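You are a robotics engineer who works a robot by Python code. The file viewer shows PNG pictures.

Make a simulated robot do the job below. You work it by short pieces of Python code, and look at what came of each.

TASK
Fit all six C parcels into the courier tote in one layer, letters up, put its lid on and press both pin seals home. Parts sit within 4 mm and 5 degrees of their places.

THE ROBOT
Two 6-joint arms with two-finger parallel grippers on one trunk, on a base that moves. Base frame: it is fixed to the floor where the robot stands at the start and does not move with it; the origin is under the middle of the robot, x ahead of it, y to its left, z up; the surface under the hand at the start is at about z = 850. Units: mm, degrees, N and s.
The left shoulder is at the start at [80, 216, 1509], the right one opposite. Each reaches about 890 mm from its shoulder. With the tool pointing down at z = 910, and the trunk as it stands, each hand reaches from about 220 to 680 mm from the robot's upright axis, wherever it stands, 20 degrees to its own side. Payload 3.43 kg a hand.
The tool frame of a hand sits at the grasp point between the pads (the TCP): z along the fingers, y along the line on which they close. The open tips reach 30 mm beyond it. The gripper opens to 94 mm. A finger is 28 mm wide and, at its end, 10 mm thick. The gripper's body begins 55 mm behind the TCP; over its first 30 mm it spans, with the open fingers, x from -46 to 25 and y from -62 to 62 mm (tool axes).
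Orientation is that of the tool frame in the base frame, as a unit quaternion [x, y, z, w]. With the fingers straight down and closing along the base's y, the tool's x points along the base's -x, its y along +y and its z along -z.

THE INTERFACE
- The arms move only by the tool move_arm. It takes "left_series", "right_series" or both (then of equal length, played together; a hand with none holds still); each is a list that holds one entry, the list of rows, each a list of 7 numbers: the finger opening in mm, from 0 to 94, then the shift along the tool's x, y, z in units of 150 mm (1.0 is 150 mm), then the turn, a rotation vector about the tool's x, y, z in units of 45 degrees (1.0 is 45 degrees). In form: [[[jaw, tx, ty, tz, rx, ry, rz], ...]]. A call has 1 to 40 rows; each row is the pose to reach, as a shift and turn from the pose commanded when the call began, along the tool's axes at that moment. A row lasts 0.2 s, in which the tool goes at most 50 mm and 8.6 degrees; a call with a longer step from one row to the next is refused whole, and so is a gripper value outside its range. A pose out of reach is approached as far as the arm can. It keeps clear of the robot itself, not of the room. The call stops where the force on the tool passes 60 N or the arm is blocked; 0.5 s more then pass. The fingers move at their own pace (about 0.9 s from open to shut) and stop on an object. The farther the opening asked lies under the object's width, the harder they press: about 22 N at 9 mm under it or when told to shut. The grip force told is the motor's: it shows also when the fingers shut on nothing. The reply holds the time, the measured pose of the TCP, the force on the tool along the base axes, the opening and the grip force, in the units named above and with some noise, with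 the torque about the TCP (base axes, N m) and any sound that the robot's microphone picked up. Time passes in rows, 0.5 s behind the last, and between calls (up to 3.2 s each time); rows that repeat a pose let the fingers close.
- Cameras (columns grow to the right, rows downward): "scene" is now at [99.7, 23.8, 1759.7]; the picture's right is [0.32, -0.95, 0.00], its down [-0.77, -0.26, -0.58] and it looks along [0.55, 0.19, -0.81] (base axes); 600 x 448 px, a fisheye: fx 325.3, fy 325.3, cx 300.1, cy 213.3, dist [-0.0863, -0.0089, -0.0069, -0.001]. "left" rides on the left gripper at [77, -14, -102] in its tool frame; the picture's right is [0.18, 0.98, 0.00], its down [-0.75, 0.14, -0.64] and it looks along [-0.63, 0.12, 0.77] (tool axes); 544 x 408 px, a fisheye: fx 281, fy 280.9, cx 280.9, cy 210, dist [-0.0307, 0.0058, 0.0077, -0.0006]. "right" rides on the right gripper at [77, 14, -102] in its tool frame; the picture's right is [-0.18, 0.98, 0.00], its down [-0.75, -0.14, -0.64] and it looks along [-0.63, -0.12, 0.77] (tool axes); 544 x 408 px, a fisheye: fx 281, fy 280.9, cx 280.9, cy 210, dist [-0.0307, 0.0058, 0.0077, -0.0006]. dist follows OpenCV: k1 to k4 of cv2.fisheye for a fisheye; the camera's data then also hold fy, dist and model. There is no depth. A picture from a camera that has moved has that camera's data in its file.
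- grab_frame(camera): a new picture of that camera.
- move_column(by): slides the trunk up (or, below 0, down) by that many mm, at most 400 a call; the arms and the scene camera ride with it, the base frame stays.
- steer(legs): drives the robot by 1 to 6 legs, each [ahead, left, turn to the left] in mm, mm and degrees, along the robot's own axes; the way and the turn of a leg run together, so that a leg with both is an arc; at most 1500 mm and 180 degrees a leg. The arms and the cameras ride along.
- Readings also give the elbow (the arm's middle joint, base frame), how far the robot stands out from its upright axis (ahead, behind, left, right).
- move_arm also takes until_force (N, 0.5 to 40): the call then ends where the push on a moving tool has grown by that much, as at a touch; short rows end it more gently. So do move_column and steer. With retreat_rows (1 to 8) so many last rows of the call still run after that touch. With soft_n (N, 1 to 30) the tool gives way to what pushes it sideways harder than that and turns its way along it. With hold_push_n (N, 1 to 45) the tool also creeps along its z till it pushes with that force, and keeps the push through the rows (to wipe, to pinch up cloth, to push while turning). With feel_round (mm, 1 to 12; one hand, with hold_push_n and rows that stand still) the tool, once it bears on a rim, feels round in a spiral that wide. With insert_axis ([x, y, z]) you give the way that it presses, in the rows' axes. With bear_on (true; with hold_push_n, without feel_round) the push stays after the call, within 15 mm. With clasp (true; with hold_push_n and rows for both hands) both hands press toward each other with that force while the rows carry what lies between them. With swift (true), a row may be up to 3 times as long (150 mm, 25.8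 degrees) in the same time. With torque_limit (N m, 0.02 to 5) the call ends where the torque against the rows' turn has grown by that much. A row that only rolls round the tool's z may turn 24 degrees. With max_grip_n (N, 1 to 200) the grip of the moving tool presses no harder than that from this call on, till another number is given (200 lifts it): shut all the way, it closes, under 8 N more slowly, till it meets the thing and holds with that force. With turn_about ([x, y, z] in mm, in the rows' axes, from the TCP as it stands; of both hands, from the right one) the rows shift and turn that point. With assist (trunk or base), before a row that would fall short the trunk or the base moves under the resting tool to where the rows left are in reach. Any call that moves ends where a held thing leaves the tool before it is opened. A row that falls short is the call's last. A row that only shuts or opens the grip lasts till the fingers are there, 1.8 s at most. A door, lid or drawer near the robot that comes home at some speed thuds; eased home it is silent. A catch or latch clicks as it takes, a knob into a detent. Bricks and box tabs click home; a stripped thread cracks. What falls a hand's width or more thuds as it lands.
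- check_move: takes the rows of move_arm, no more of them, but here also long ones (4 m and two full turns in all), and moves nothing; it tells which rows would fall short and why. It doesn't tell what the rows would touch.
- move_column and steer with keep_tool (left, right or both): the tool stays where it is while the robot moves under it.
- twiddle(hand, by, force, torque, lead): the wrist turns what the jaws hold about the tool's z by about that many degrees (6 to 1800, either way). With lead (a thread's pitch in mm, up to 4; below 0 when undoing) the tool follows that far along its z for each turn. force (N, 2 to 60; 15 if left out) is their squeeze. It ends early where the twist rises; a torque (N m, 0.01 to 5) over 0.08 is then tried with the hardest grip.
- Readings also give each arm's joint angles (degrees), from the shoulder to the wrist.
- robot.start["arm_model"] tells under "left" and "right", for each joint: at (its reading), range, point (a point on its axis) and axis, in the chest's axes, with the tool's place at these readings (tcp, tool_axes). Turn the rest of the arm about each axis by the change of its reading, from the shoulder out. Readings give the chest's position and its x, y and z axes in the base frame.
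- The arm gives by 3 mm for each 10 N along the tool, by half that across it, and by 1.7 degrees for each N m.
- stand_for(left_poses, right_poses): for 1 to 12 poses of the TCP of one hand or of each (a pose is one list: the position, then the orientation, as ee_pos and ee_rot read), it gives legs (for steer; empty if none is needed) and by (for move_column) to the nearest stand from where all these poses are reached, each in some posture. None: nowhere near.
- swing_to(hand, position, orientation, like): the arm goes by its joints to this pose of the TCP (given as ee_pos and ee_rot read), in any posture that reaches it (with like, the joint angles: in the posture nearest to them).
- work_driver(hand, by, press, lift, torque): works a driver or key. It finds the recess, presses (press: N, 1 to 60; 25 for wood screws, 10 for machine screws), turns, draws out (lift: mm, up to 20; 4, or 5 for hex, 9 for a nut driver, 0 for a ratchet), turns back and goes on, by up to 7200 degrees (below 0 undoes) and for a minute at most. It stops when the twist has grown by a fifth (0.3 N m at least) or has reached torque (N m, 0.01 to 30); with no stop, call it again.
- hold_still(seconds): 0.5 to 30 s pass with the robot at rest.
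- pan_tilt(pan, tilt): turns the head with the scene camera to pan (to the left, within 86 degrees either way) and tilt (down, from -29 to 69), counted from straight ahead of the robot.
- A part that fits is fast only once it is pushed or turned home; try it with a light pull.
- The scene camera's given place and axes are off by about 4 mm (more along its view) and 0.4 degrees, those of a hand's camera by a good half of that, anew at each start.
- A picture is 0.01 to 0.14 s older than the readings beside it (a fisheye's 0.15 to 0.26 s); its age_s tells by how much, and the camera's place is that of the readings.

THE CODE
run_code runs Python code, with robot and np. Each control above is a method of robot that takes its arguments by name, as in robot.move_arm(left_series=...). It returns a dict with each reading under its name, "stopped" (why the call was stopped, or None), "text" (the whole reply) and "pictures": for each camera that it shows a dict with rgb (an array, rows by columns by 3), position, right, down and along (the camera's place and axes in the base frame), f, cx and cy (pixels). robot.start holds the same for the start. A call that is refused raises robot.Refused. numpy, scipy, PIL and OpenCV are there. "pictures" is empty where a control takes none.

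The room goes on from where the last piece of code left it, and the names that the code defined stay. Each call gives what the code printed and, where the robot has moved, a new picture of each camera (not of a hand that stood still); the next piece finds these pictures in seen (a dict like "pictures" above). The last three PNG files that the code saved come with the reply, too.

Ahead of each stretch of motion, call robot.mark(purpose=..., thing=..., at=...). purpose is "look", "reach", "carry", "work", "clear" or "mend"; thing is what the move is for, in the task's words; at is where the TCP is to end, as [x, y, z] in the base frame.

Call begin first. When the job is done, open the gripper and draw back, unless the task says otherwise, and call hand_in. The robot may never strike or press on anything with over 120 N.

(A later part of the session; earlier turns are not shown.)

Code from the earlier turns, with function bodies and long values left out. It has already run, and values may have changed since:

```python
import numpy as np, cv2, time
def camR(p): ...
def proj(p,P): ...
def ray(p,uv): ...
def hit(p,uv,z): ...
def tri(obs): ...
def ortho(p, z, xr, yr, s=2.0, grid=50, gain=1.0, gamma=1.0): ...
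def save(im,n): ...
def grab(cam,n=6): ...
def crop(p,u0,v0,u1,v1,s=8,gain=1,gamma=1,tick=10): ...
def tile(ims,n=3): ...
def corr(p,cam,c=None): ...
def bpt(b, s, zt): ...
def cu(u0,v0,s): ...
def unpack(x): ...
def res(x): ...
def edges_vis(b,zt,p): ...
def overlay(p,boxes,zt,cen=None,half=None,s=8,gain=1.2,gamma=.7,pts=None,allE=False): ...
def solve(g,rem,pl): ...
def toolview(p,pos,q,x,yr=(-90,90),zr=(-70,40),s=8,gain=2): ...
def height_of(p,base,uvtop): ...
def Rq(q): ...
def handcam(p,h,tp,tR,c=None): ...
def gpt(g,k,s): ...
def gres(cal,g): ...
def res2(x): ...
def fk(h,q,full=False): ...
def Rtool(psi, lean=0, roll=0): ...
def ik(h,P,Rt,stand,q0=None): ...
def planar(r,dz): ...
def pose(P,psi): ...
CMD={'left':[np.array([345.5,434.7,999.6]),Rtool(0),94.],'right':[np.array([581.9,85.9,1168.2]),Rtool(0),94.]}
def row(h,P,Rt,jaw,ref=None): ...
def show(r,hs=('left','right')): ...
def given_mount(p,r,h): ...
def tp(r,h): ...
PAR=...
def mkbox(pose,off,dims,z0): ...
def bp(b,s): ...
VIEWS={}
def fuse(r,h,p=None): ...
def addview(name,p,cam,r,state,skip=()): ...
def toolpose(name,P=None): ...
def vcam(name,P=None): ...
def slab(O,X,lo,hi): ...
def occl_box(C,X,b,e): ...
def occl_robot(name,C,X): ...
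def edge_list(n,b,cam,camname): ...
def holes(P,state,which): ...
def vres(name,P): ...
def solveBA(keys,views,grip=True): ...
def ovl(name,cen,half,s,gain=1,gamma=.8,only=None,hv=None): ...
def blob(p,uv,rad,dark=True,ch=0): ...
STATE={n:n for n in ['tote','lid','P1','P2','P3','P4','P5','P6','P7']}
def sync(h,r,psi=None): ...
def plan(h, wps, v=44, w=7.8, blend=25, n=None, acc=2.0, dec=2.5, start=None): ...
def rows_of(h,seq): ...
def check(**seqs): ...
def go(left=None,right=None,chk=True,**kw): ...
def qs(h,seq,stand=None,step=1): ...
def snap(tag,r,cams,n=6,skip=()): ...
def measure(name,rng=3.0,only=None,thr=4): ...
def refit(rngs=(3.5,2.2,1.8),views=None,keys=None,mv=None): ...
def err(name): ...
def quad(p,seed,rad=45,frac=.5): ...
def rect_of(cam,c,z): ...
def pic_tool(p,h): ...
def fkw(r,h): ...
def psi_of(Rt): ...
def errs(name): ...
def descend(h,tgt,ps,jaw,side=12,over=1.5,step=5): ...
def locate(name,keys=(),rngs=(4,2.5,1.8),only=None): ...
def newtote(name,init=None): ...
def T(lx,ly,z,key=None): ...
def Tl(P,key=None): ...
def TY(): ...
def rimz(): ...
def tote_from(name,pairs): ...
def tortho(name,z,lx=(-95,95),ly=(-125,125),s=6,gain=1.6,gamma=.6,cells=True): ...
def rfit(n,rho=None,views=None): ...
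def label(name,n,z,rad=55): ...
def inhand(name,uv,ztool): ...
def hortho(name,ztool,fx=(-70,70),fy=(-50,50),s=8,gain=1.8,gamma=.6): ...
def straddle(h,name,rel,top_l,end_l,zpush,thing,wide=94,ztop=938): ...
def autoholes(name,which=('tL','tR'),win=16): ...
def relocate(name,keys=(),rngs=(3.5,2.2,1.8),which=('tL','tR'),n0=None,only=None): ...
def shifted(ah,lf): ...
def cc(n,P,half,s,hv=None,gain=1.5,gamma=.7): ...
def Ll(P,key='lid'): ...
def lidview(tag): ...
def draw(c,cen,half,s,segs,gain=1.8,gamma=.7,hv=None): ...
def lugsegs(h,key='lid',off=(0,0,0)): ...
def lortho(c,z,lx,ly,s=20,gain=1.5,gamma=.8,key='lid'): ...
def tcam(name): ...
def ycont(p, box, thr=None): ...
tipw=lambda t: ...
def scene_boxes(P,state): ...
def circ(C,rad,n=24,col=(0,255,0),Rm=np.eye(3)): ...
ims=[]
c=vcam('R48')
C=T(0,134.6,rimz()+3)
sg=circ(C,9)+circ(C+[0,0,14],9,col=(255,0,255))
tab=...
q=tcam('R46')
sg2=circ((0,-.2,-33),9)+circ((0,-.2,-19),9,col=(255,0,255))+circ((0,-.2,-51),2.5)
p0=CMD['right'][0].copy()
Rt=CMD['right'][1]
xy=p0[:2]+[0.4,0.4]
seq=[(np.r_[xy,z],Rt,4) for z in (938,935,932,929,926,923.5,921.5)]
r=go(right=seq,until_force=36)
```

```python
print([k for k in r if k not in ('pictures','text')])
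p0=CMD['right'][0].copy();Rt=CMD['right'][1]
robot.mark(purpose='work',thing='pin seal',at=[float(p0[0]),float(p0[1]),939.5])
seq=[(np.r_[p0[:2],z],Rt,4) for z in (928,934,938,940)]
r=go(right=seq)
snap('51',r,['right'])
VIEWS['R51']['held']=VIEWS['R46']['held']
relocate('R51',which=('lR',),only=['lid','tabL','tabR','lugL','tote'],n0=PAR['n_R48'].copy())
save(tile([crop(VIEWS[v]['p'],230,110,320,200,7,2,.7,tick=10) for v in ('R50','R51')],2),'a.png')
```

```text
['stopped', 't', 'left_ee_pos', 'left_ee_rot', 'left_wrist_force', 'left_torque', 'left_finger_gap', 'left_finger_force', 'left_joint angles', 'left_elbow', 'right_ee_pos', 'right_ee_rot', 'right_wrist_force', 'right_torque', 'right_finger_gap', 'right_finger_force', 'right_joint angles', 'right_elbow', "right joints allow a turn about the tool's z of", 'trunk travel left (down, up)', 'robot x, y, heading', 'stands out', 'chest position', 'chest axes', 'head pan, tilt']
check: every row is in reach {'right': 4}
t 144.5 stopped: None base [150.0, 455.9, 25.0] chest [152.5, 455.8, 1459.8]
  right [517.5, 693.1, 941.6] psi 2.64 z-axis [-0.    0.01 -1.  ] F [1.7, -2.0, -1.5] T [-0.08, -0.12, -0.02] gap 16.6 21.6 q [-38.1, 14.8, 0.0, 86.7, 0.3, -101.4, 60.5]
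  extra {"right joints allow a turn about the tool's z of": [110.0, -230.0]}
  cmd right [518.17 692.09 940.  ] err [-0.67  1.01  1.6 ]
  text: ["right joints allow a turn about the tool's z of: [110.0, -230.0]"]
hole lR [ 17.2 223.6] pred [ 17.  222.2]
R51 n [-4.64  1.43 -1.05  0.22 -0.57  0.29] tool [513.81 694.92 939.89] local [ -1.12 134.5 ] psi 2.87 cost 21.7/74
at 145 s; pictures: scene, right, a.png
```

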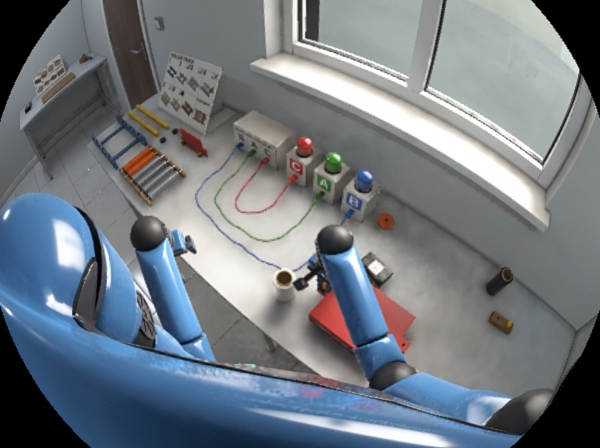

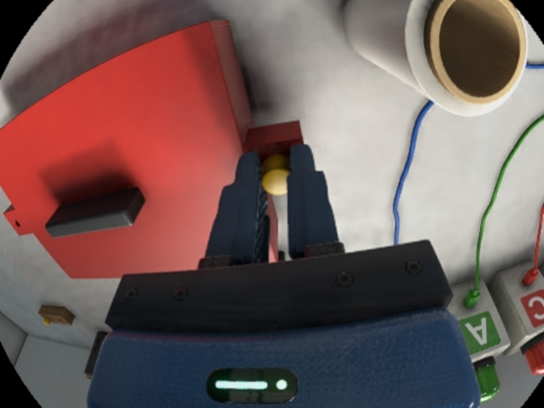

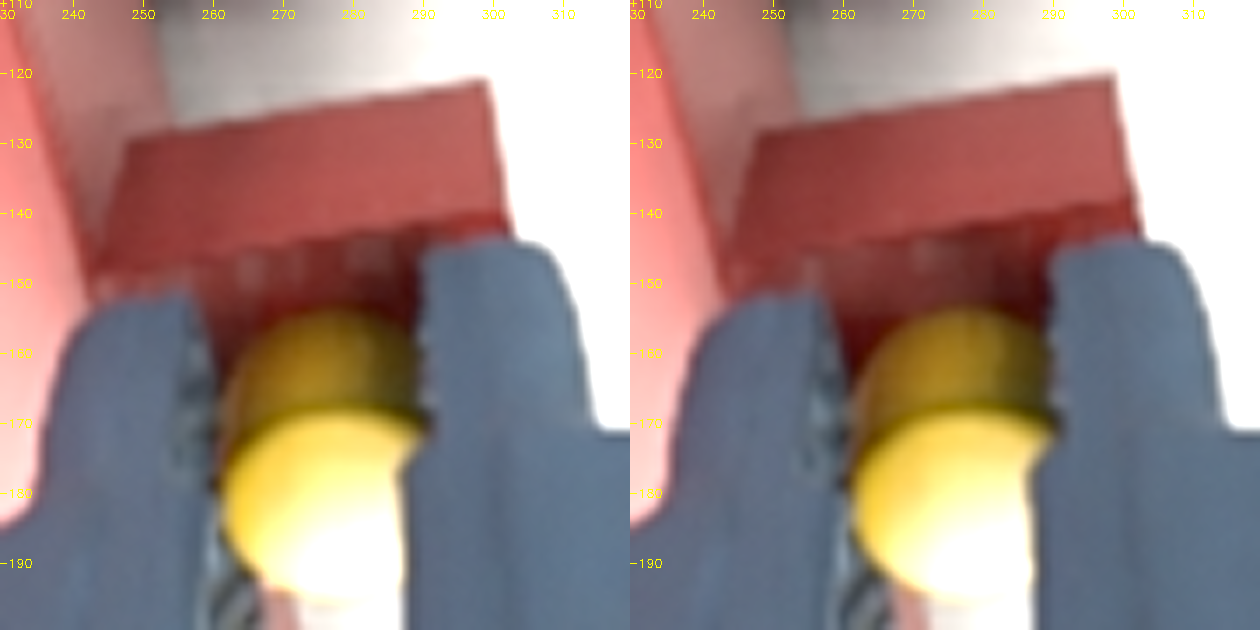

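```python
p0=CMD['right'][0].copy();Rt=CMD['right'][1]
xy=p0[:2]+[0.0,-0.5]
robot.mark(purpose='work',thing='pin seal',at=[float(xy[0]),float(xy[1]),950.])
P_=lambda z:np.r_[xy,z]
r=go(right=[(P_(938),Rt,4),(P_(936.3),Rt,4)])
r=go(right=[(P_(936.3),Rt,27),(P_(945),Rt,27),(P_(953),Rt,27),(P_(954.5),Rt,27)])
snap('52',r,['right'])
r=go(right=[(P_(954.5),Rt,0)])
snap('53',r,['right'])
VIEWS['R52']['held']=VIEWS['R46']['held']
relocate('R52',which=('lR',),only=['lid','tabL','tabR','lugL','tote'],n0=PAR['n_R48'].copy())
c=vcam('R52');C=T(0,134.6,rimz()+3)
sg=circ(C,9)+circ(C+[0,0,14],9,col=(255,0,255))
save(tile([draw(c,(275,150),42,8,[],gain=2,gamma=.7),draw(c,(275,150),42,8,sg+tab,gain=2,gamma=.7)],2),'a.png')
```

```text
check: every row is in reach {'right': 2}
t 145.3 stopped: None base [150.0, 455.8, 25.0] chest [152.2, 455.9, 1460.0]
  right [518.8, 692.3, 937.3] psi 2.52 z-axis [-0.01  0.01 -1.  ] F [0.1, -0.6, 0.8] T [-0.02, -0.04, 0.0] gap 16.6 22.2 q [-38.0, 14.8, 0.0, 86.3, 0.4, -100.9, 60.4]
  extra {"right joints allow a turn about the tool's z of": [110.0, -230.0]}
  cmd right [518.17 691.59 936.3 ] err [0.63 0.71 1.  ]
  text: ["right joints allow a turn about the tool's z of: [110.0, -230.0]"]
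check: every row is in reach {'right': 4}
t 146.7 stopped: None base [150.0, 455.8, 25.0] chest [152.0, 455.9, 1459.9]
  right [517.4, 693.2, 953.0] psi 2.52 z-axis [-0.01  0.01 -1.  ] F [-0.2, 0.0, -0.9] T [0.01, 0.0, 0.01] gap 27.4 0.1 q [-37.9, 15.0, 0.0, 89.0, 0.4, -103.8, 60.3]
  extra {"right joints allow a turn about the tool's z of": [110.0, -230.0]}
  cmd right [518.17 691.59 954.5 ] err [-0.77  1.61 -1.5 ]
  text: ["right joints allow a turn about the tool's z of: [110.0, -230.0]"]
check: every row is in reach {'right': 1}
t 147.5 stopped: None base [150.0, 455.8, 25.0] chest [152.0, 456.0, 1459.9]
  right [517.4, 693.5, 953.0] psi 2.52 z-axis [-0.01  0.01 -1.  ] F [-0.3, 0.4, -0.2] T [-0.03, 0.01, 0.02] gap 0.0 14.6 q [-37.9, 15.1, 0.0, 88.9, 0.4, -103.8, 60.3]
  extra {'left_mean force': [0.23, 0.11, -0.08], 'right_mean force': [0.16, -0.03, 0.15], "right joints allow a turn about the tool's z of": [110.0, -230.0]}
  cmd right [518.17 691.59 954.5 ] err [-0.77  1.91 -1.5 ]
  text: ['left_mean force: [0.23, 0.11, -0.08]', 'right_mean force: [0.16, -0.03, 0.15]', "right joints allow a turn about the tool's z of: [110.0, -230.0]"]
hole lR [ 23.2 215.4] pred [ 23.5 214.5]
R52 n [-3.81  1.08 -2.    0.06 -0.28  0.46] tool [514.57 694.19 951.86] local [ -0.39 133.73] psi 3.00 cost 26.7/93
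at 148 s; pictures: scene, right, a.png
```

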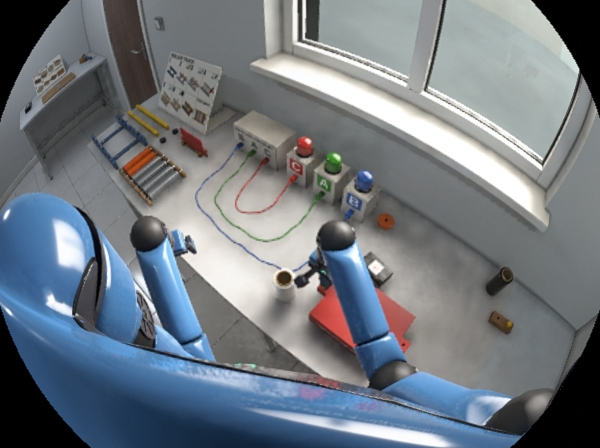

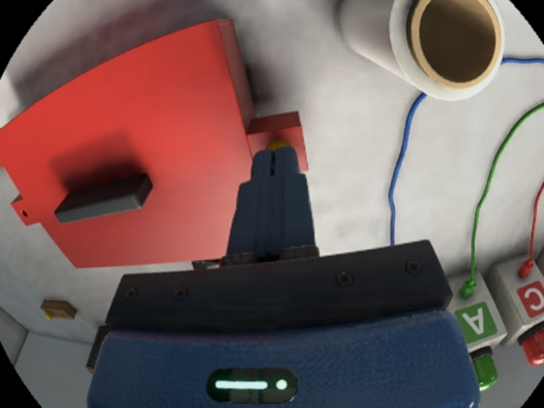

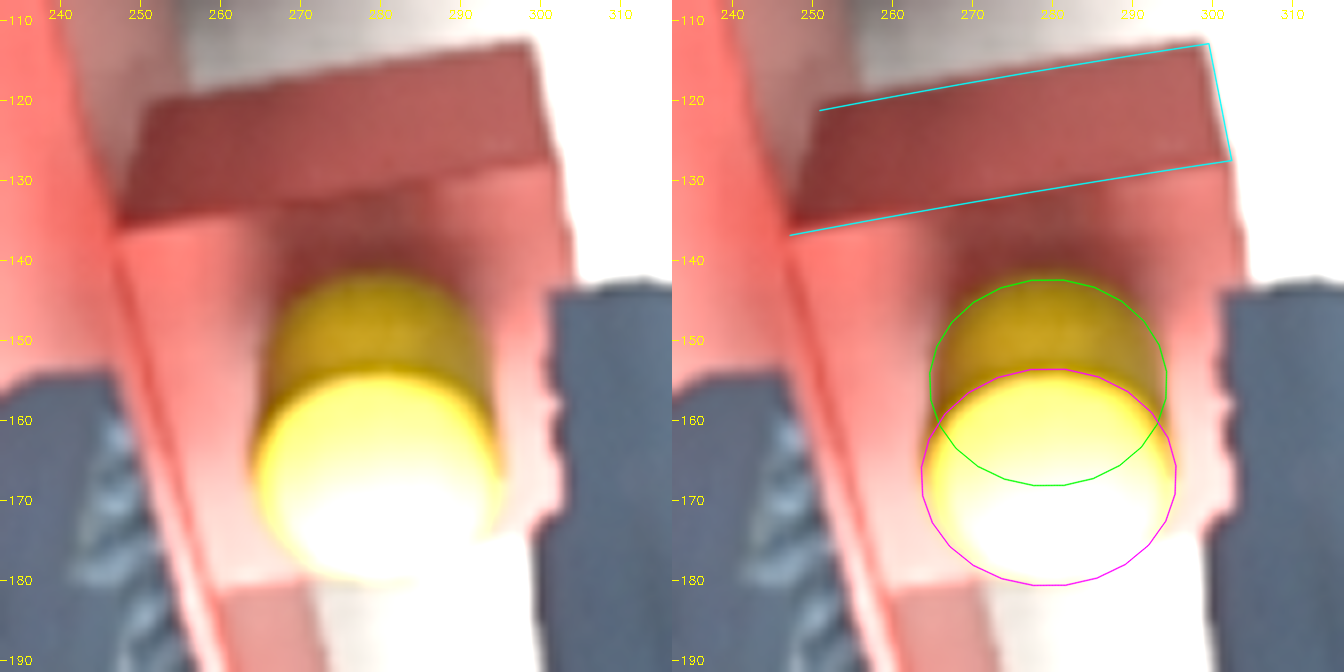

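```python
xy=CMD['right'][0][:2].copy()
zs=(950,946,942,938,934,931,929)
seq=[(np.r_[xy+np.array([0,-.8])*max(0,(948-z)/19),z],Rt,0) for z in zs]
robot.mark(purpose='work',thing='pin seal',at=[float(xy[0]),float(xy[1]),948.])
r=go(right=seq)
snap('54',r,['right','scene'])
VIEWS['R54']['held']=VIEWS['R46']['held']
relocate('R54',which=('lR',),only=['lid','tabL','tabR','lugL','tote'],n0=PAR['n_R50'].copy())
save(tile([crop(VIEWS[v]['p'],230,100,320,190,7,2,.7,tick=10) for v in ('R53','R54')],2),'a.png')
```

```text
check: every row is in reach {'right': 7}
t 149.2 stopped: None base [150.0, 455.9, 25.1] chest [148.2, 452.7, 1460.3]
  right [519.2, 694.4, 950.4] psi 2.63 z-axis [ 0.    0.02 -1.  ] F [-2.2, -0.7, 44.0] T [-0.15, 0.13, 0.04] gap 0.0 15.6 q [-37.8, 15.3, 0.0, 87.4, 0.5, -101.8, 60.3]
  extra {"right joints allow a turn about the tool's z of": [110.0, -230.0], 'heard': 'snap'}
  cmd right [518.17 690.79 929.  ] err [ 1.03  3.61 21.4 ]
  text: ["right joints allow a turn about the tool's z of: [110.0, -230.0]", 'heard: snap']
hole lR [ 16.  223.8] pred [ 18.7 217.7]
R54 n [-4.64 -1.95 -0.22  1.87 -0.23  0.22] tool [514.8  692.91 950.11] local [ -0.22 132.44] psi 2.85 cost 39.3/90
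at 149 s; pictures: scene, right, left, a.png
```

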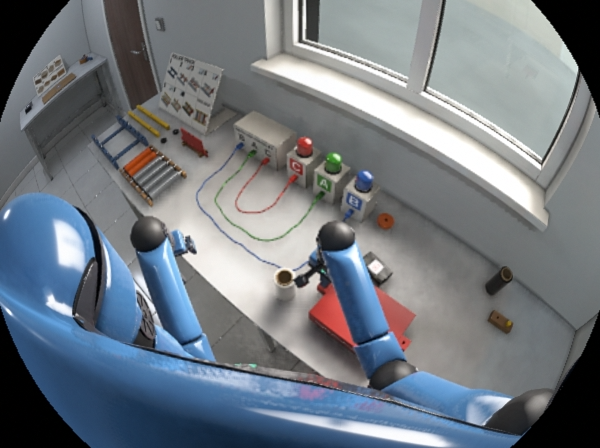

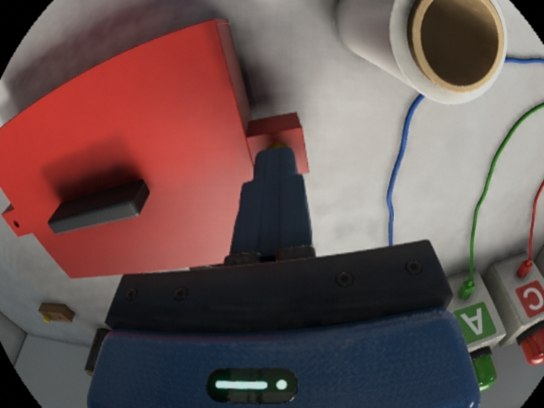

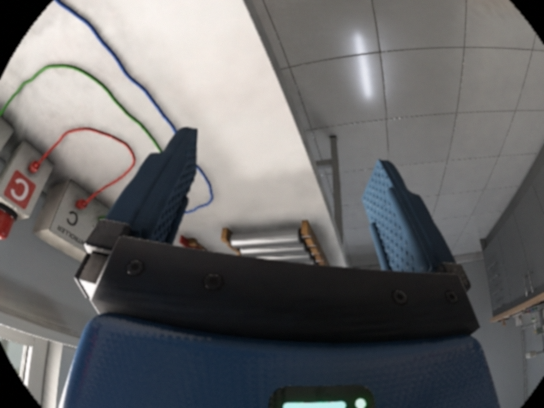

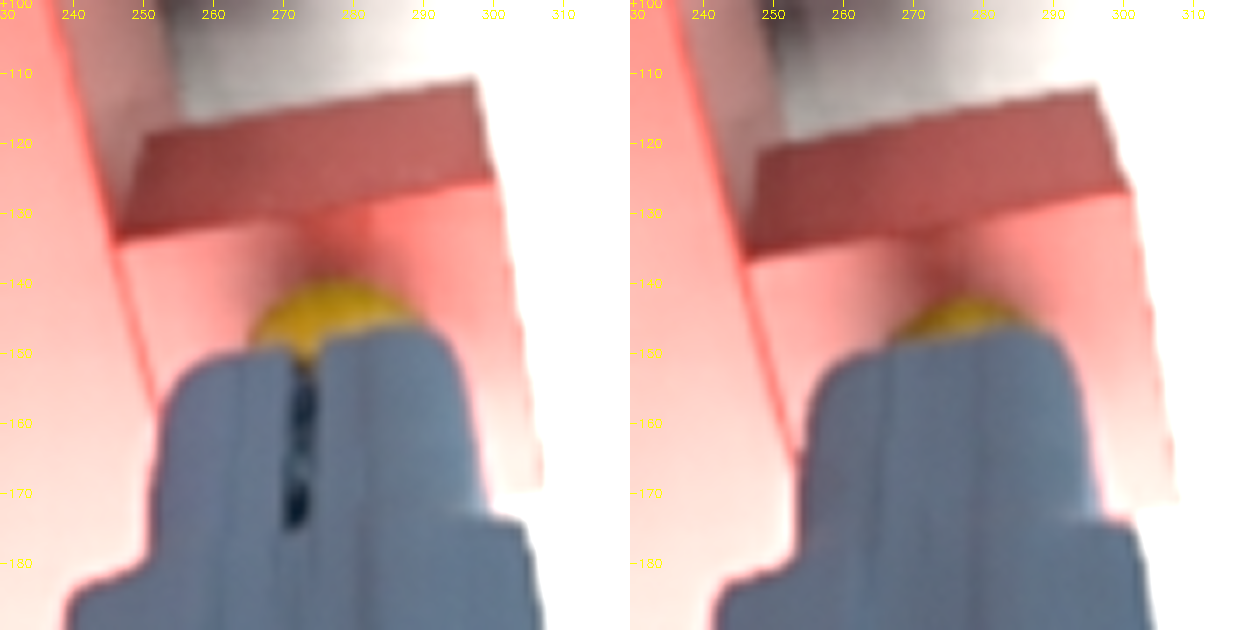

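```python
xy1=CMD['right'][0][:2].copy()
zs=(930,931.5,933.5,936.5,941,946,951,953)
seq=[(np.r_[xy1+(xy-xy1)*min(1,(z-929)/19),z],Rt,0) for z in zs]
robot.mark(purpose='work',thing='pin seal',at=[float(xy[0]),float(xy[1]),939.])
r=go(right=seq)
r=go(right=[(np.r_[xy,953],Rt,29)])
snap('55',r,['right','scene'])
VIEWS['R55']['held']=VIEWS['R46']['held']
relocate('R55',which=('lR',),only=['lid','tabL','tabR','lugL','tote'],n0=PAR['n_R52'].copy())
c=vcam('R55');C=T(0,134.6,rimz()+3)
sg=circ(C,9)+circ(C+[0,0,14],9,col=(255,0,255))
save(tile([draw(c,(275,150),42,8,[],gain=1.6,gamma=.8),draw(c,(275,150),42,8,sg+tab,gain=1.6,gamma=.8)],2),'a.png')
```

```text
check: every row is in reach {'right': 8}
t 151.1 stopped: None base [150.0, 455.9, 25.0] chest [150.7, 454.7, 1460.0]
  right [516.6, 690.2, 954.6] psi 2.64 z-axis [-0.    0.01 -1.  ] F [-0.2, 0.3, -0.8] T [-0.01, 0.01, 0.01] gap 0.0 15.4 q [-37.9, 14.9, 0.0, 89.1, 0.4, -103.7, 60.3]
  extra {"right joints allow a turn about the tool's z of": [110.0, -230.0]}
  cmd right [518.17 691.59 953.  ] err [-1.57 -1.39  1.6 ]
  text: ["right joints allow a turn about the tool's z of: [110.0, -230.0]"]
check: every row is in reach {'right': 1}
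t 152.1 stopped: None base [150.0, 455.8, 25.0] chest [150.9, 454.8, 1460.0]
  right [516.9, 690.3, 954.6] psi 2.64 z-axis [-0.    0.01 -1.  ] F [0.6, 0.4, -0.2] T [-0.04, -0.02, -0.01] gap 29.2 0.2 q [-37.9, 14.9, 0.0, 89.1, 0.4, -103.7, 60.3]
  extra {'left_mean force': [0.02, 0.1, -0.14], 'right_mean force': [-0.44, -0.25, -0.13], "right joints allow a turn about the tool's z of": [110.0, -230.0]}
  cmd right [518.17 691.59 953.  ] err [-1.27 -1.29  1.6 ]
  text: ['left_mean force: [0.02, 0.1, -0.14]', 'right_mean force: [-0.44, -0.25, -0.13]', "right joints allow a turn about the tool's z of: [110.0, -230.0]"]
hole lR [ 24.7 214.2] pred [ 24.2 214. ]
R55 n [-4.39  3.29 -0.17  0.01 -0.4   0.32] tool [514.04 694.14 953.81] local [ -0.92 133.7 ] psi 2.95 cost 28.0/92
at 152 s; pictures: scene, right, left, a.png
```

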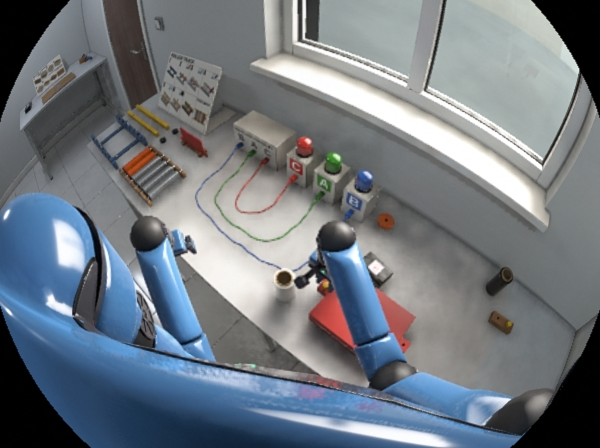

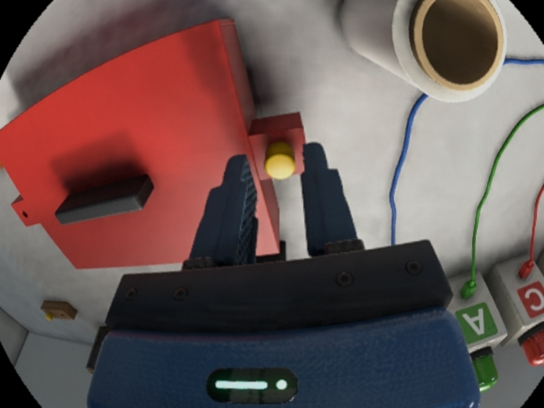

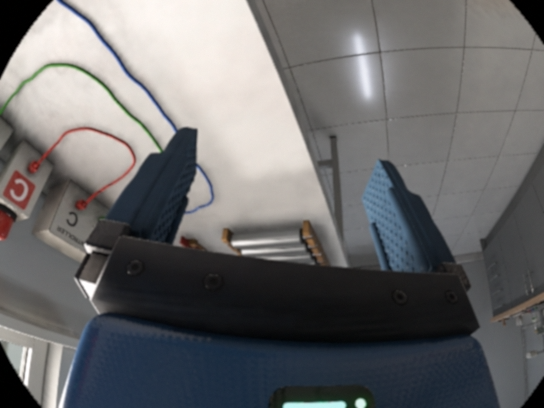

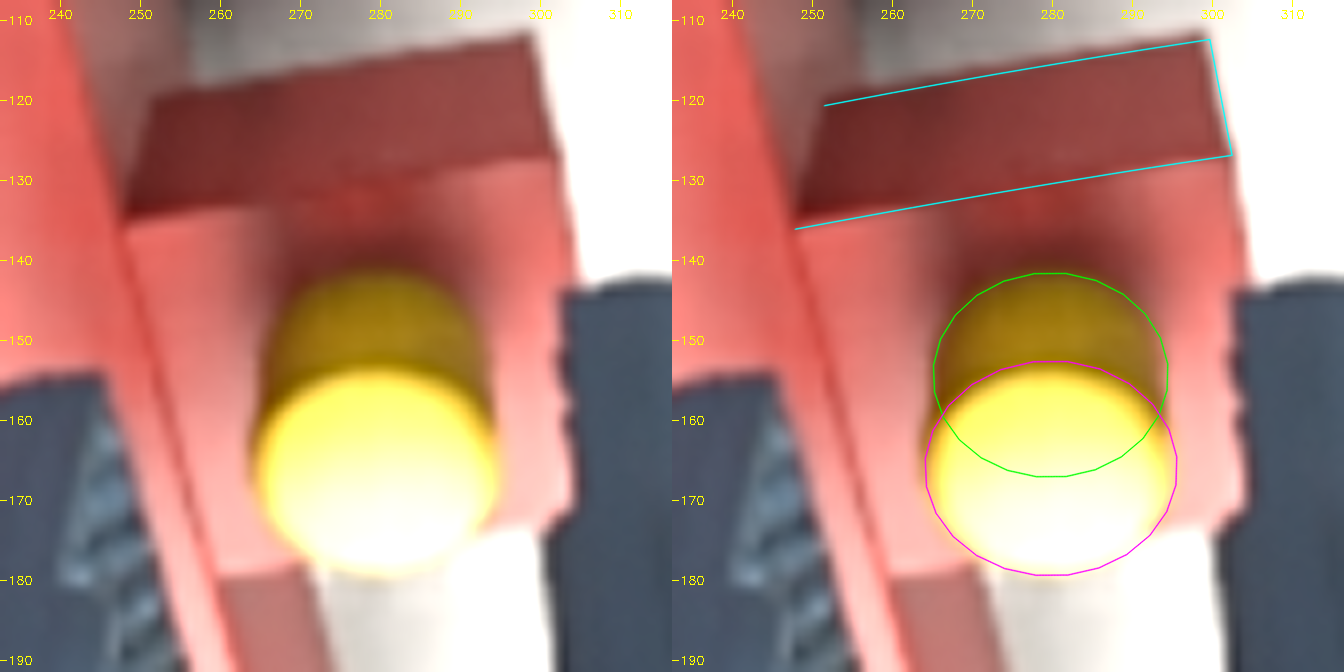

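```python
xy=xy+[0.3,0.5]
robot.mark(purpose='work',thing='pin seal',at=[float(xy[0]),float(xy[1]),940.])
r=go(right=[(np.r_[xy,z],Rt,29) for z in (946,940,938)])
r=go(right=[(np.r_[xy,938],Rt,4)])
snap('56',r,['right'])
r=go(right=[(np.r_[xy,z],Rt,4) for z in (940,941.5,941.5)])
snap('57',r,['right'])
for v in ('R56','R57'):
    VIEWS[v]['held']=VIEWS['R46']['held']
    relocate(v,which=('lR',),only=['lid','tabL','tabR','lugL','tote'],n0=PAR['n_R48'].copy())
save(tile([crop(VIEWS[v]['p'],230,110,320,200,7,2,.7,tick=10) for v in ('R56','R57')],2),'a.png')
```

```text
check: every row is in reach {'right': 3}
t 153.1 stopped: None base [150.0, 455.8, 25.0] chest [150.8, 454.7, 1460.0]
  right [518.5, 691.8, 939.0] psi 2.64 z-axis [-0.01  0.01 -1.  ] F [0.1, -0.5, 0.6] T [0.0, 0.01, 0.0] gap 29.2 0.1 q [-37.9, 14.6, 0.0, 86.5, 0.4, -101.0, 60.3]
  extra {"right joints allow a turn about the tool's z of": [110.0, -230.0]}
  cmd right [518.47 692.09 938.  ] err [ 0.03 -0.29  1.  ]
  text: ["right joints allow a turn about the tool's z of: [110.0, -230.0]"]
check: every row is in reach {'right': 1}
t 153.9 stopped: None base [150.0, 455.9, 25.0] chest [150.8, 455.0, 1460.0]
  right [517.4, 692.5, 938.6] psi 2.64 z-axis [-0.01  0.01 -1.  ] F [0.9, 0.6, -0.9] T [0.05, 0.0, -0.05] gap 16.7 22.1 q [-37.9, 14.7, 0.0, 86.5, 0.4, -100.9, 60.3]
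  extra {'left_mean force': [0.01, 0.01, 0.11], 'right_mean force': [0.04, 0.53, -0.1], "right joints allow a turn about the tool's z of": [110.0, -230.0]}
  cmd right [518.47 692.09 938.  ] err [-1.07  0.41  0.6 ]
  text: ['left_mean force: [0.01, 0.01, 0.11]', 'right_mean force: [0.04, 0.53, -0.1]', "right joints allow a turn about the tool's z of: [110.0, -230.0]"]
check: every row is in reach {'right': 3}
t 154.9 stopped: None base [150.0, 455.8, 25.0] chest [151.2, 454.6, 1460.0]
  right [518.5, 691.5, 939.5] psi 2.64 z-axis [-0.01  0.01 -1.  ] F [-0.4, -0.8, -6.1] T [0.04, 0.03, -0.02] gap 16.7 22.2 q [-37.8, 14.7, 0.0, 86.8, 0.5, -101.2, 60.3]
  extra {"right joints allow a turn about the tool's z of": [110.0, -230.0]}
  cmd right [518.47 692.09 941.5 ] err [ 0.03 -0.59 -2.  ]
  text: ["right joints allow a turn about the tool's z of: [110.0, -230.0]"]
hole lR [ 16.1 224.5] pred [ 15.7 223.8]
R56 n [-4.75  1.45  0.35  0.34 -0.53  0.39] tool [514.01 694.26 938.88] local [ -0.94 133.82] psi 2.99 cost 18.3/77
hole lR [ 16.9 223.1] pred [ 16.6 222.9]
R57 n [-4.6   3.14 -0.21  0.   -0.08  0.46] tool [514.48 694.41 939.63] local [ -0.47 133.95] psi 3.05 cost 12.8/69
at 155 s; pictures: scene, right, a.png
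```

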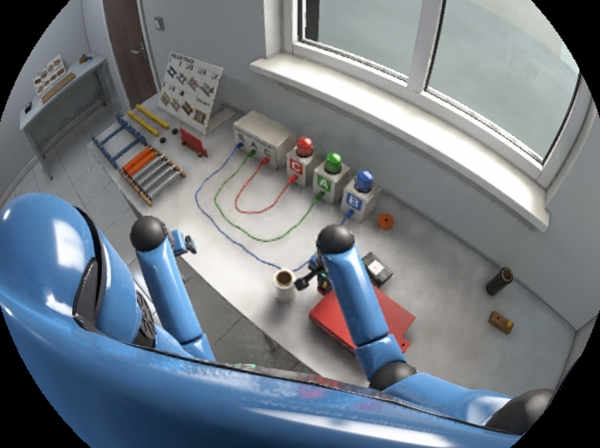

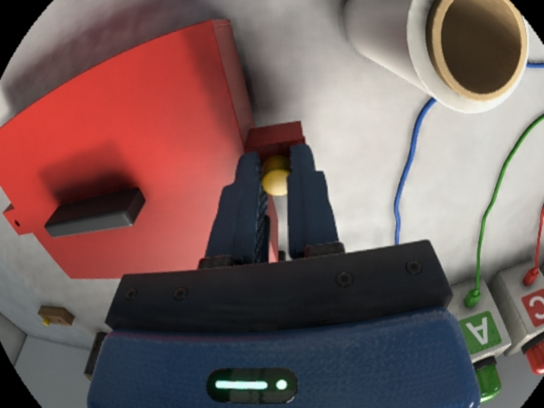

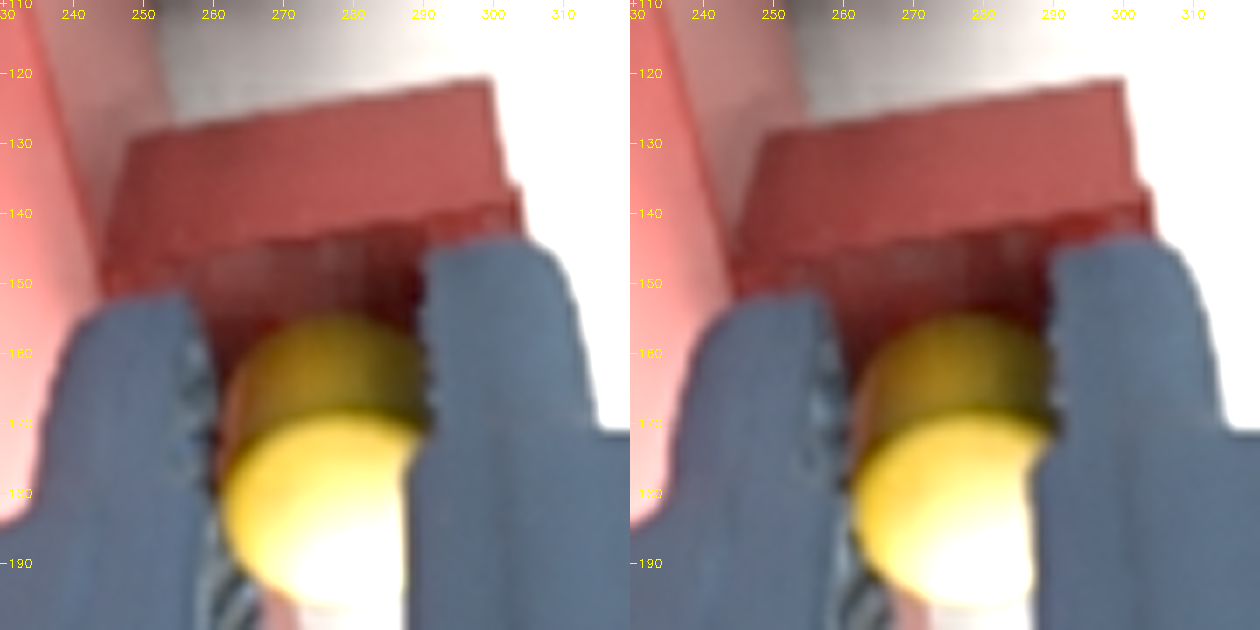

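```python
p0=np.r_[xy,938.3];Rt=CMD['right'][1]
pe=T(0,-25,906.3,'hold')+[-0.3,-1.2,0]
seq=plan('right',[(p0+[0,0,46],Rt,36,26),((625,550,984),3.5,36,100),((pe[0],pe[1],962),4.3,36,40),(pe,4.3,36)],v=46,acc=2.5,dec=5.5,start=[p0,Rt,36])
qs('right',seq)
print([(s[0].round(0).tolist()) for s in seq])
robot.mark(purpose='clear',thing='pin seal',at=[float(p0[0]),float(p0[1]),984.])
r=go(right=[(p0,Rt,4),(p0,Rt,4),(p0,Rt,36)])
if check(right=seq):
    robot.mark(purpose='reach',thing='pin seal',at=[float(x) for x in pe])
    r=go(right=seq,chk=False)
    snap('58',r,['right']);addview('S58',grab('scene',24),'scene',r,STATE,())
    VIEWS['R58']['held']=[(np.array([-11,-11,17.]),np.array([11,11,32.]))]
    relocate('R58',which=(),only=['hold'],n0=PAR['n_R44'].copy())
    print('tool in holder',Tl(toolpose('R58')[0],'hold'))
    q=tcam('R58')
    save(draw(q,(275,165),60,7,circ((0,0,-33),9)+circ((0,0,-19),9,col=(255,0,255)),gain=2.2,gamma=.8),'a.png')
```

```text
right q min [ -38.    7.   63.   -0. -111.  -21.    0.] max [ 41.  27. 104.   0. -89.  60.   0.]
[[518.0, 692.0, 948.0], [521.0, 689.0, 975.0], [546.0, 656.0, 984.0], [574.0, 619.0, 984.0], [600.0, 580.0, 984.0], [624.0, 541.0, 983.0], [646.0, 500.0, 981.0], [666.0, 458.0, 979.0], [685.0, 415.0, 977.0], [704.0, 373.0, 974.0], [723.0, 330.0, 972.0], [742.0, 288.0, 970.0], [761.0, 245.0, 967.0], [780.0, 204.0, 965.0], [795.0, 169.0, 962.0], [804.0, 149.0, 944.0], [806.0, 145.0, 923.0], [806.0, 145.0, 911.0], [806.0, 145.0, 906.0]]
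check: every row is in reach {'right': 3}
t 156.0 stopped: None base [150.0, 455.9, 25.0] chest [150.8, 454.7, 1460.1]
  right [518.5, 693.1, 938.7] psi 2.64 z-axis [-0.    0.01 -1.  ] F [-0.6, 0.0, 0.1] T [-0.02, -0.02, 0.03] gap 36.6 0.1 q [-38.0, 14.9, 0.0, 86.2, 0.4, -101.0, 60.4]
  extra {'left_mean force': [-0.14, -0.15, -0.03], 'right_mean force': [0.09, -0.86, -1.01], "right joints allow a turn about the tool's z of": [110.0, -230.0]}
  cmd right [518.47 692.09 938.3 ] err [0.03 1.01 0.4 ]
  text: ['left_mean force: [-0.14, -0.15, -0.03]', 'right_mean force: [0.09, -0.86, -1.01]', "right joints allow a turn about the tool's z of: [110.0, -230.0]"]
check: every row is in reach {'right': 19}
t 160.1 stopped: None base [150.0, 455.8, 25.0] chest [150.8, 455.5, 1459.3]
  right [807.1, 146.1, 902.7] psi 4.01 z-axis [-0. -0. -1.] F [0.0, -1.2, 4.1] T [0.0, -0.05, -0.03] gap 36.6 0.2 q [41.7, 27.1, 0.0, 61.3, -0.1, -88.7, -20.8]
  extra {"right joints allow a turn about the tool's z of": [190.0, -150.0]}
  cmd right [805.95 144.98 906.3 ] err [ 1.15  1.12 -3.6 ]
  text: ["right joints allow a turn about the tool's z of: [190.0, -150.0]"]
R58 n [ 0.23  0.43 -1.2  -0.01 -0.12  0.36] tool [807.88 146.24 901.88] local [ 268.11 -426.8 ] psi 4.38 cost 4.2/47
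tool in holder [  1.63 -25.06]
at 160 s; pictures: scene, right, a.png
```

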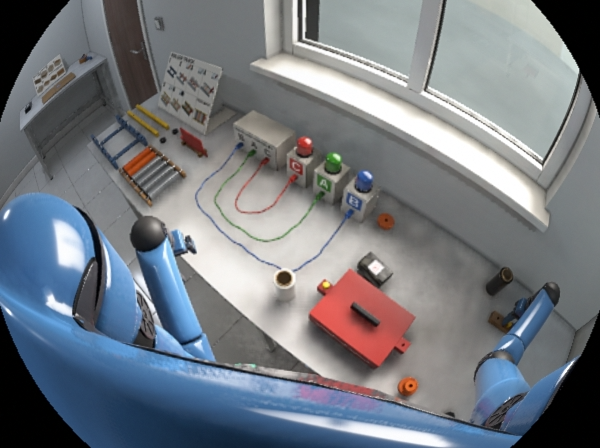

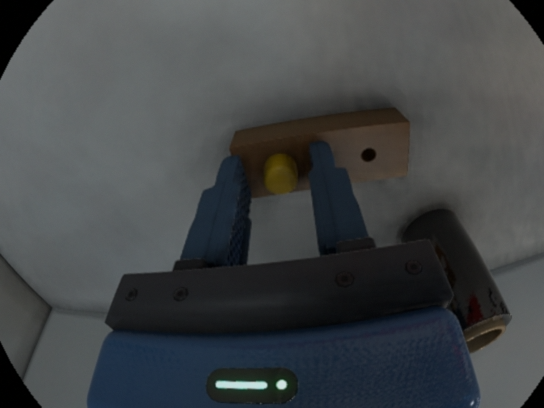

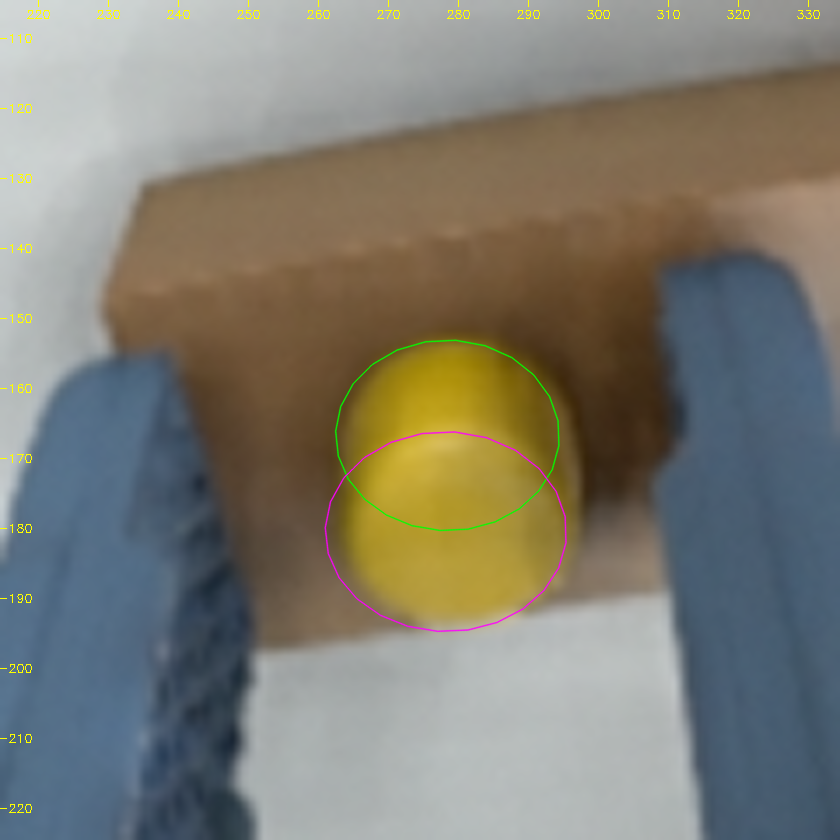

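```python
p0=CMD['right'][0]+[-1.2,0.3,4.5];Rt=CMD['right'][1]
robot.mark(purpose='reach',thing='pin seal',at=[float(p0[0]),float(p0[1]),906.])
r=go(right=[(p0,Rt,36)])
snap('59',r,['right'])
VIEWS['R59']['held']=VIEWS['R58']['held']
relocate('R59',which=(),only=['hold'],n0=PAR['n_R58'].copy())
print('tool in holder',Tl(toolpose('R59')[0],'hold'))
q=tcam('R59')
save(draw(q,(275,165),60,7,circ((0,0,-33),9)+circ((0,0,-19),9,col=(255,0,255)),gain=2.2,gamma=.8),'a.png')
```

```text
check: every row is in reach {'right': 1}
t 160.7 stopped: None base [150.1, 455.8, 25.0] chest [151.2, 455.8, 1460.8]
  right [804.2, 145.8, 906.5] psi 4.13 z-axis [-0.  0. -1.] F [-0.8, 0.0, 0.6] T [-0.01, 0.01, -0.01] gap 36.6 0.1 q [41.7, 26.5, 0.0, 62.9, 0.0, -89.8, -20.9]
  extra {"right joints allow a turn about the tool's z of": [190.0, -150.0]}
  cmd right [804.75 145.28 910.8 ] err [-0.55  0.52 -4.3 ]
  text: ["right joints allow a turn about the tool's z of: [190.0, -150.0]"]
R59 n [ 0.53 -0.96 -0.62 -0.02 -0.24  0.41] tool [805.43 145.49 905.67] local [ 265.63 -427.43] psi 4.55 cost 8.1/52
tool in holder [ -0.87 -25.62]
at 161 s; pictures: scene, a.png
```

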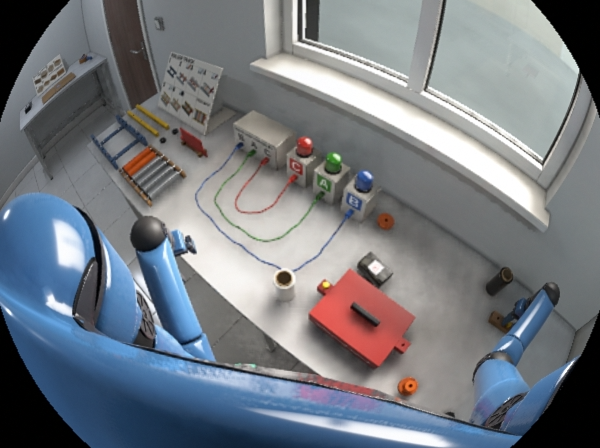

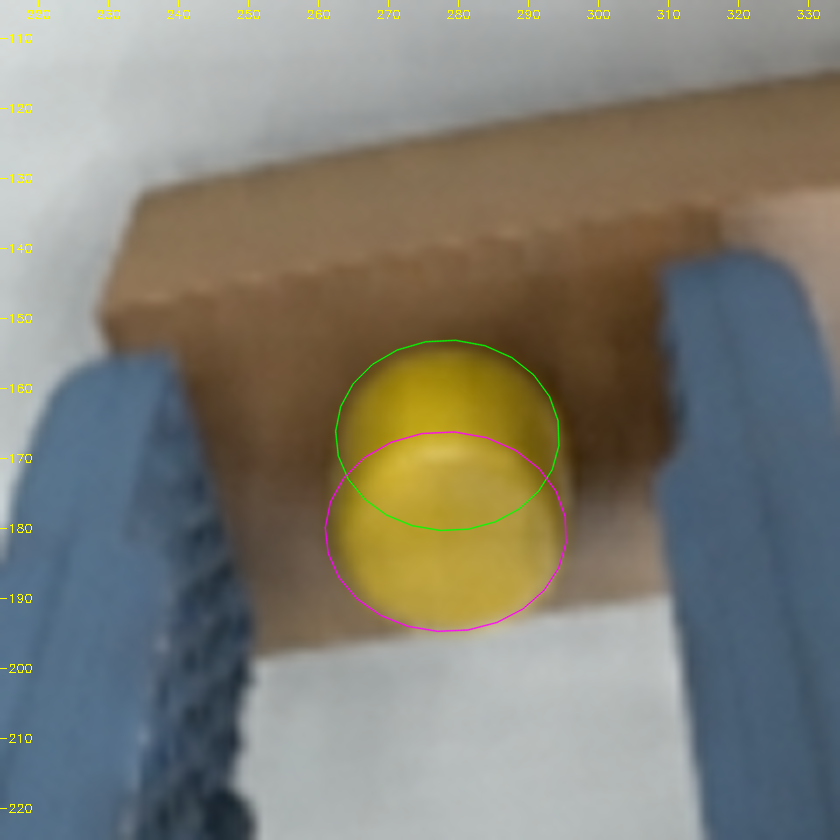

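```python
p0=CMD['right'][0].copy();Rt=CMD['right'][1]
pe=T(-.5,-134.6,966)+[2.5,-2.2,0]
seq=plan('right',[(p0+[0,0,70],Rt,4,32),((pe[0],pe[1],985),2.4,4,16),(pe,2.4,4)],v=44,acc=4,dec=6,start=[p0,Rt,4])
qs('right',seq)
print([(s[0].round(0).tolist()) for s in seq])
if check(right=seq):
    robot.mark(purpose='carry',thing='pin seal',at=[float(pe[0]),float(pe[1]),938.])
    r=go(right=[(p0,Rt,4)],chk=False)
    if 14<r['right_finger_gap']<20:
        r=go(right=seq,chk=False)
        snap('60',r,['right','scene'])
        VIEWS['R60']['held']=VIEWS['R46']['held']
        relocate('R60',which=('lL',),only=['lid','tabL','tabR','lugR','tote'],n0=np.array([-2.5,2,-1,0,-.2,.3]))
        print(errs('R60'))
        save(ovl('R60',(360,140),170,4,hv=135,gain=1.3,gamma=.8),'a.png')
        q=tcam('R60')
        save(tile([crop(q,250,125,305,200,12,1.4,.8,5),draw(q,(277,162),27,12,circ((0.6,-.2,-33),9)+circ((0.6,-.2,-19),9,col=(255,0,255))+circ((0.6,-.2,-52),2.5),gain=1.4,gamma=.8,hv=37)],2),'b.png')
```

```text
right q min [  -7.  -15.   65.   -0. -114.  -21.    0.] max [ 41.  26. 127.  -0. -91.  29.   0.]
[[805.0, 145.0, 916.0], [805.0, 145.0, 932.0], [804.0, 146.0, 958.0], [786.0, 164.0, 981.0], [757.0, 194.0, 982.0], [727.0, 224.0, 982.0], [698.0, 254.0, 982.0], [668.0, 284.0, 983.0], [638.0, 313.0, 983.0], [609.0, 343.0, 984.0], [582.0, 371.0, 984.0], [559.0, 393.0, 985.0], [542.0, 411.0, 985.0], [531.0, 422.0, 979.0], [529.0, 424.0, 970.0], [529.0, 424.0, 966.0]]
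check: every row is in reach {'right': 16}
t 161.4 stopped: None base [150.0, 455.8, 25.0] chest [151.1, 455.8, 1460.8]
  right [804.0, 145.9, 906.3] psi 4.13 z-axis [-0.  0. -1.] F [-0.2, 0.1, -0.2] T [-0.03, 0.02, -0.01] gap 16.4 21.8 q [41.7, 26.5, 0.0, 62.8, 0.0, -89.7, -20.9]
  extra {'left_mean force': [-0.07, -0.01, 0.0], 'right_mean force': [-0.05, -0.07, -0.19], "right joints allow a turn about the tool's z of": [190.0, -150.0]}
  cmd right [804.75 145.28 910.8 ] err [-0.75  0.62 -4.5 ]
  text: ['left_mean force: [-0.07, -0.01, 0.0]', 'right_mean force: [-0.05, -0.07, -0.19]', "right joints allow a turn about the tool's z of: [190.0, -150.0]"]
t 165.1 stopped: None base [150.0, 455.8, 25.0] chest [151.2, 455.8, 1460.8]
  right [528.8, 423.9, 966.2] psi 2.18 z-axis [-0.01  0.01 -1.  ] F [-0.2, -0.6, 1.0] T [0.03, -0.02, 0.0] gap 16.4 21.7 q [-6.3, -15.5, 0.0, 125.0, 0.5, -109.6, 29.2]
  extra {"right joints allow a turn about the tool's z of": [140.0, -200.0]}
  cmd right [528.97 423.93 966.  ] err [-0.17 -0.03  0.2 ]
  text: ["right joints allow a turn about the tool's z of: [140.0, -200.0]"]
R60 n [-3.29  0.71 -0.19  0.1  -0.56  0.69] tool [526.14 424.88 965.8 ] local [  -0.89 -135.83] psi 2.94 cost 11.5/53
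(array([-2.83,  0.95, -0.2 ]), np.float64(0.5350798951173039))
at 165 s; pictures: scene, right, a.png, b.png
```

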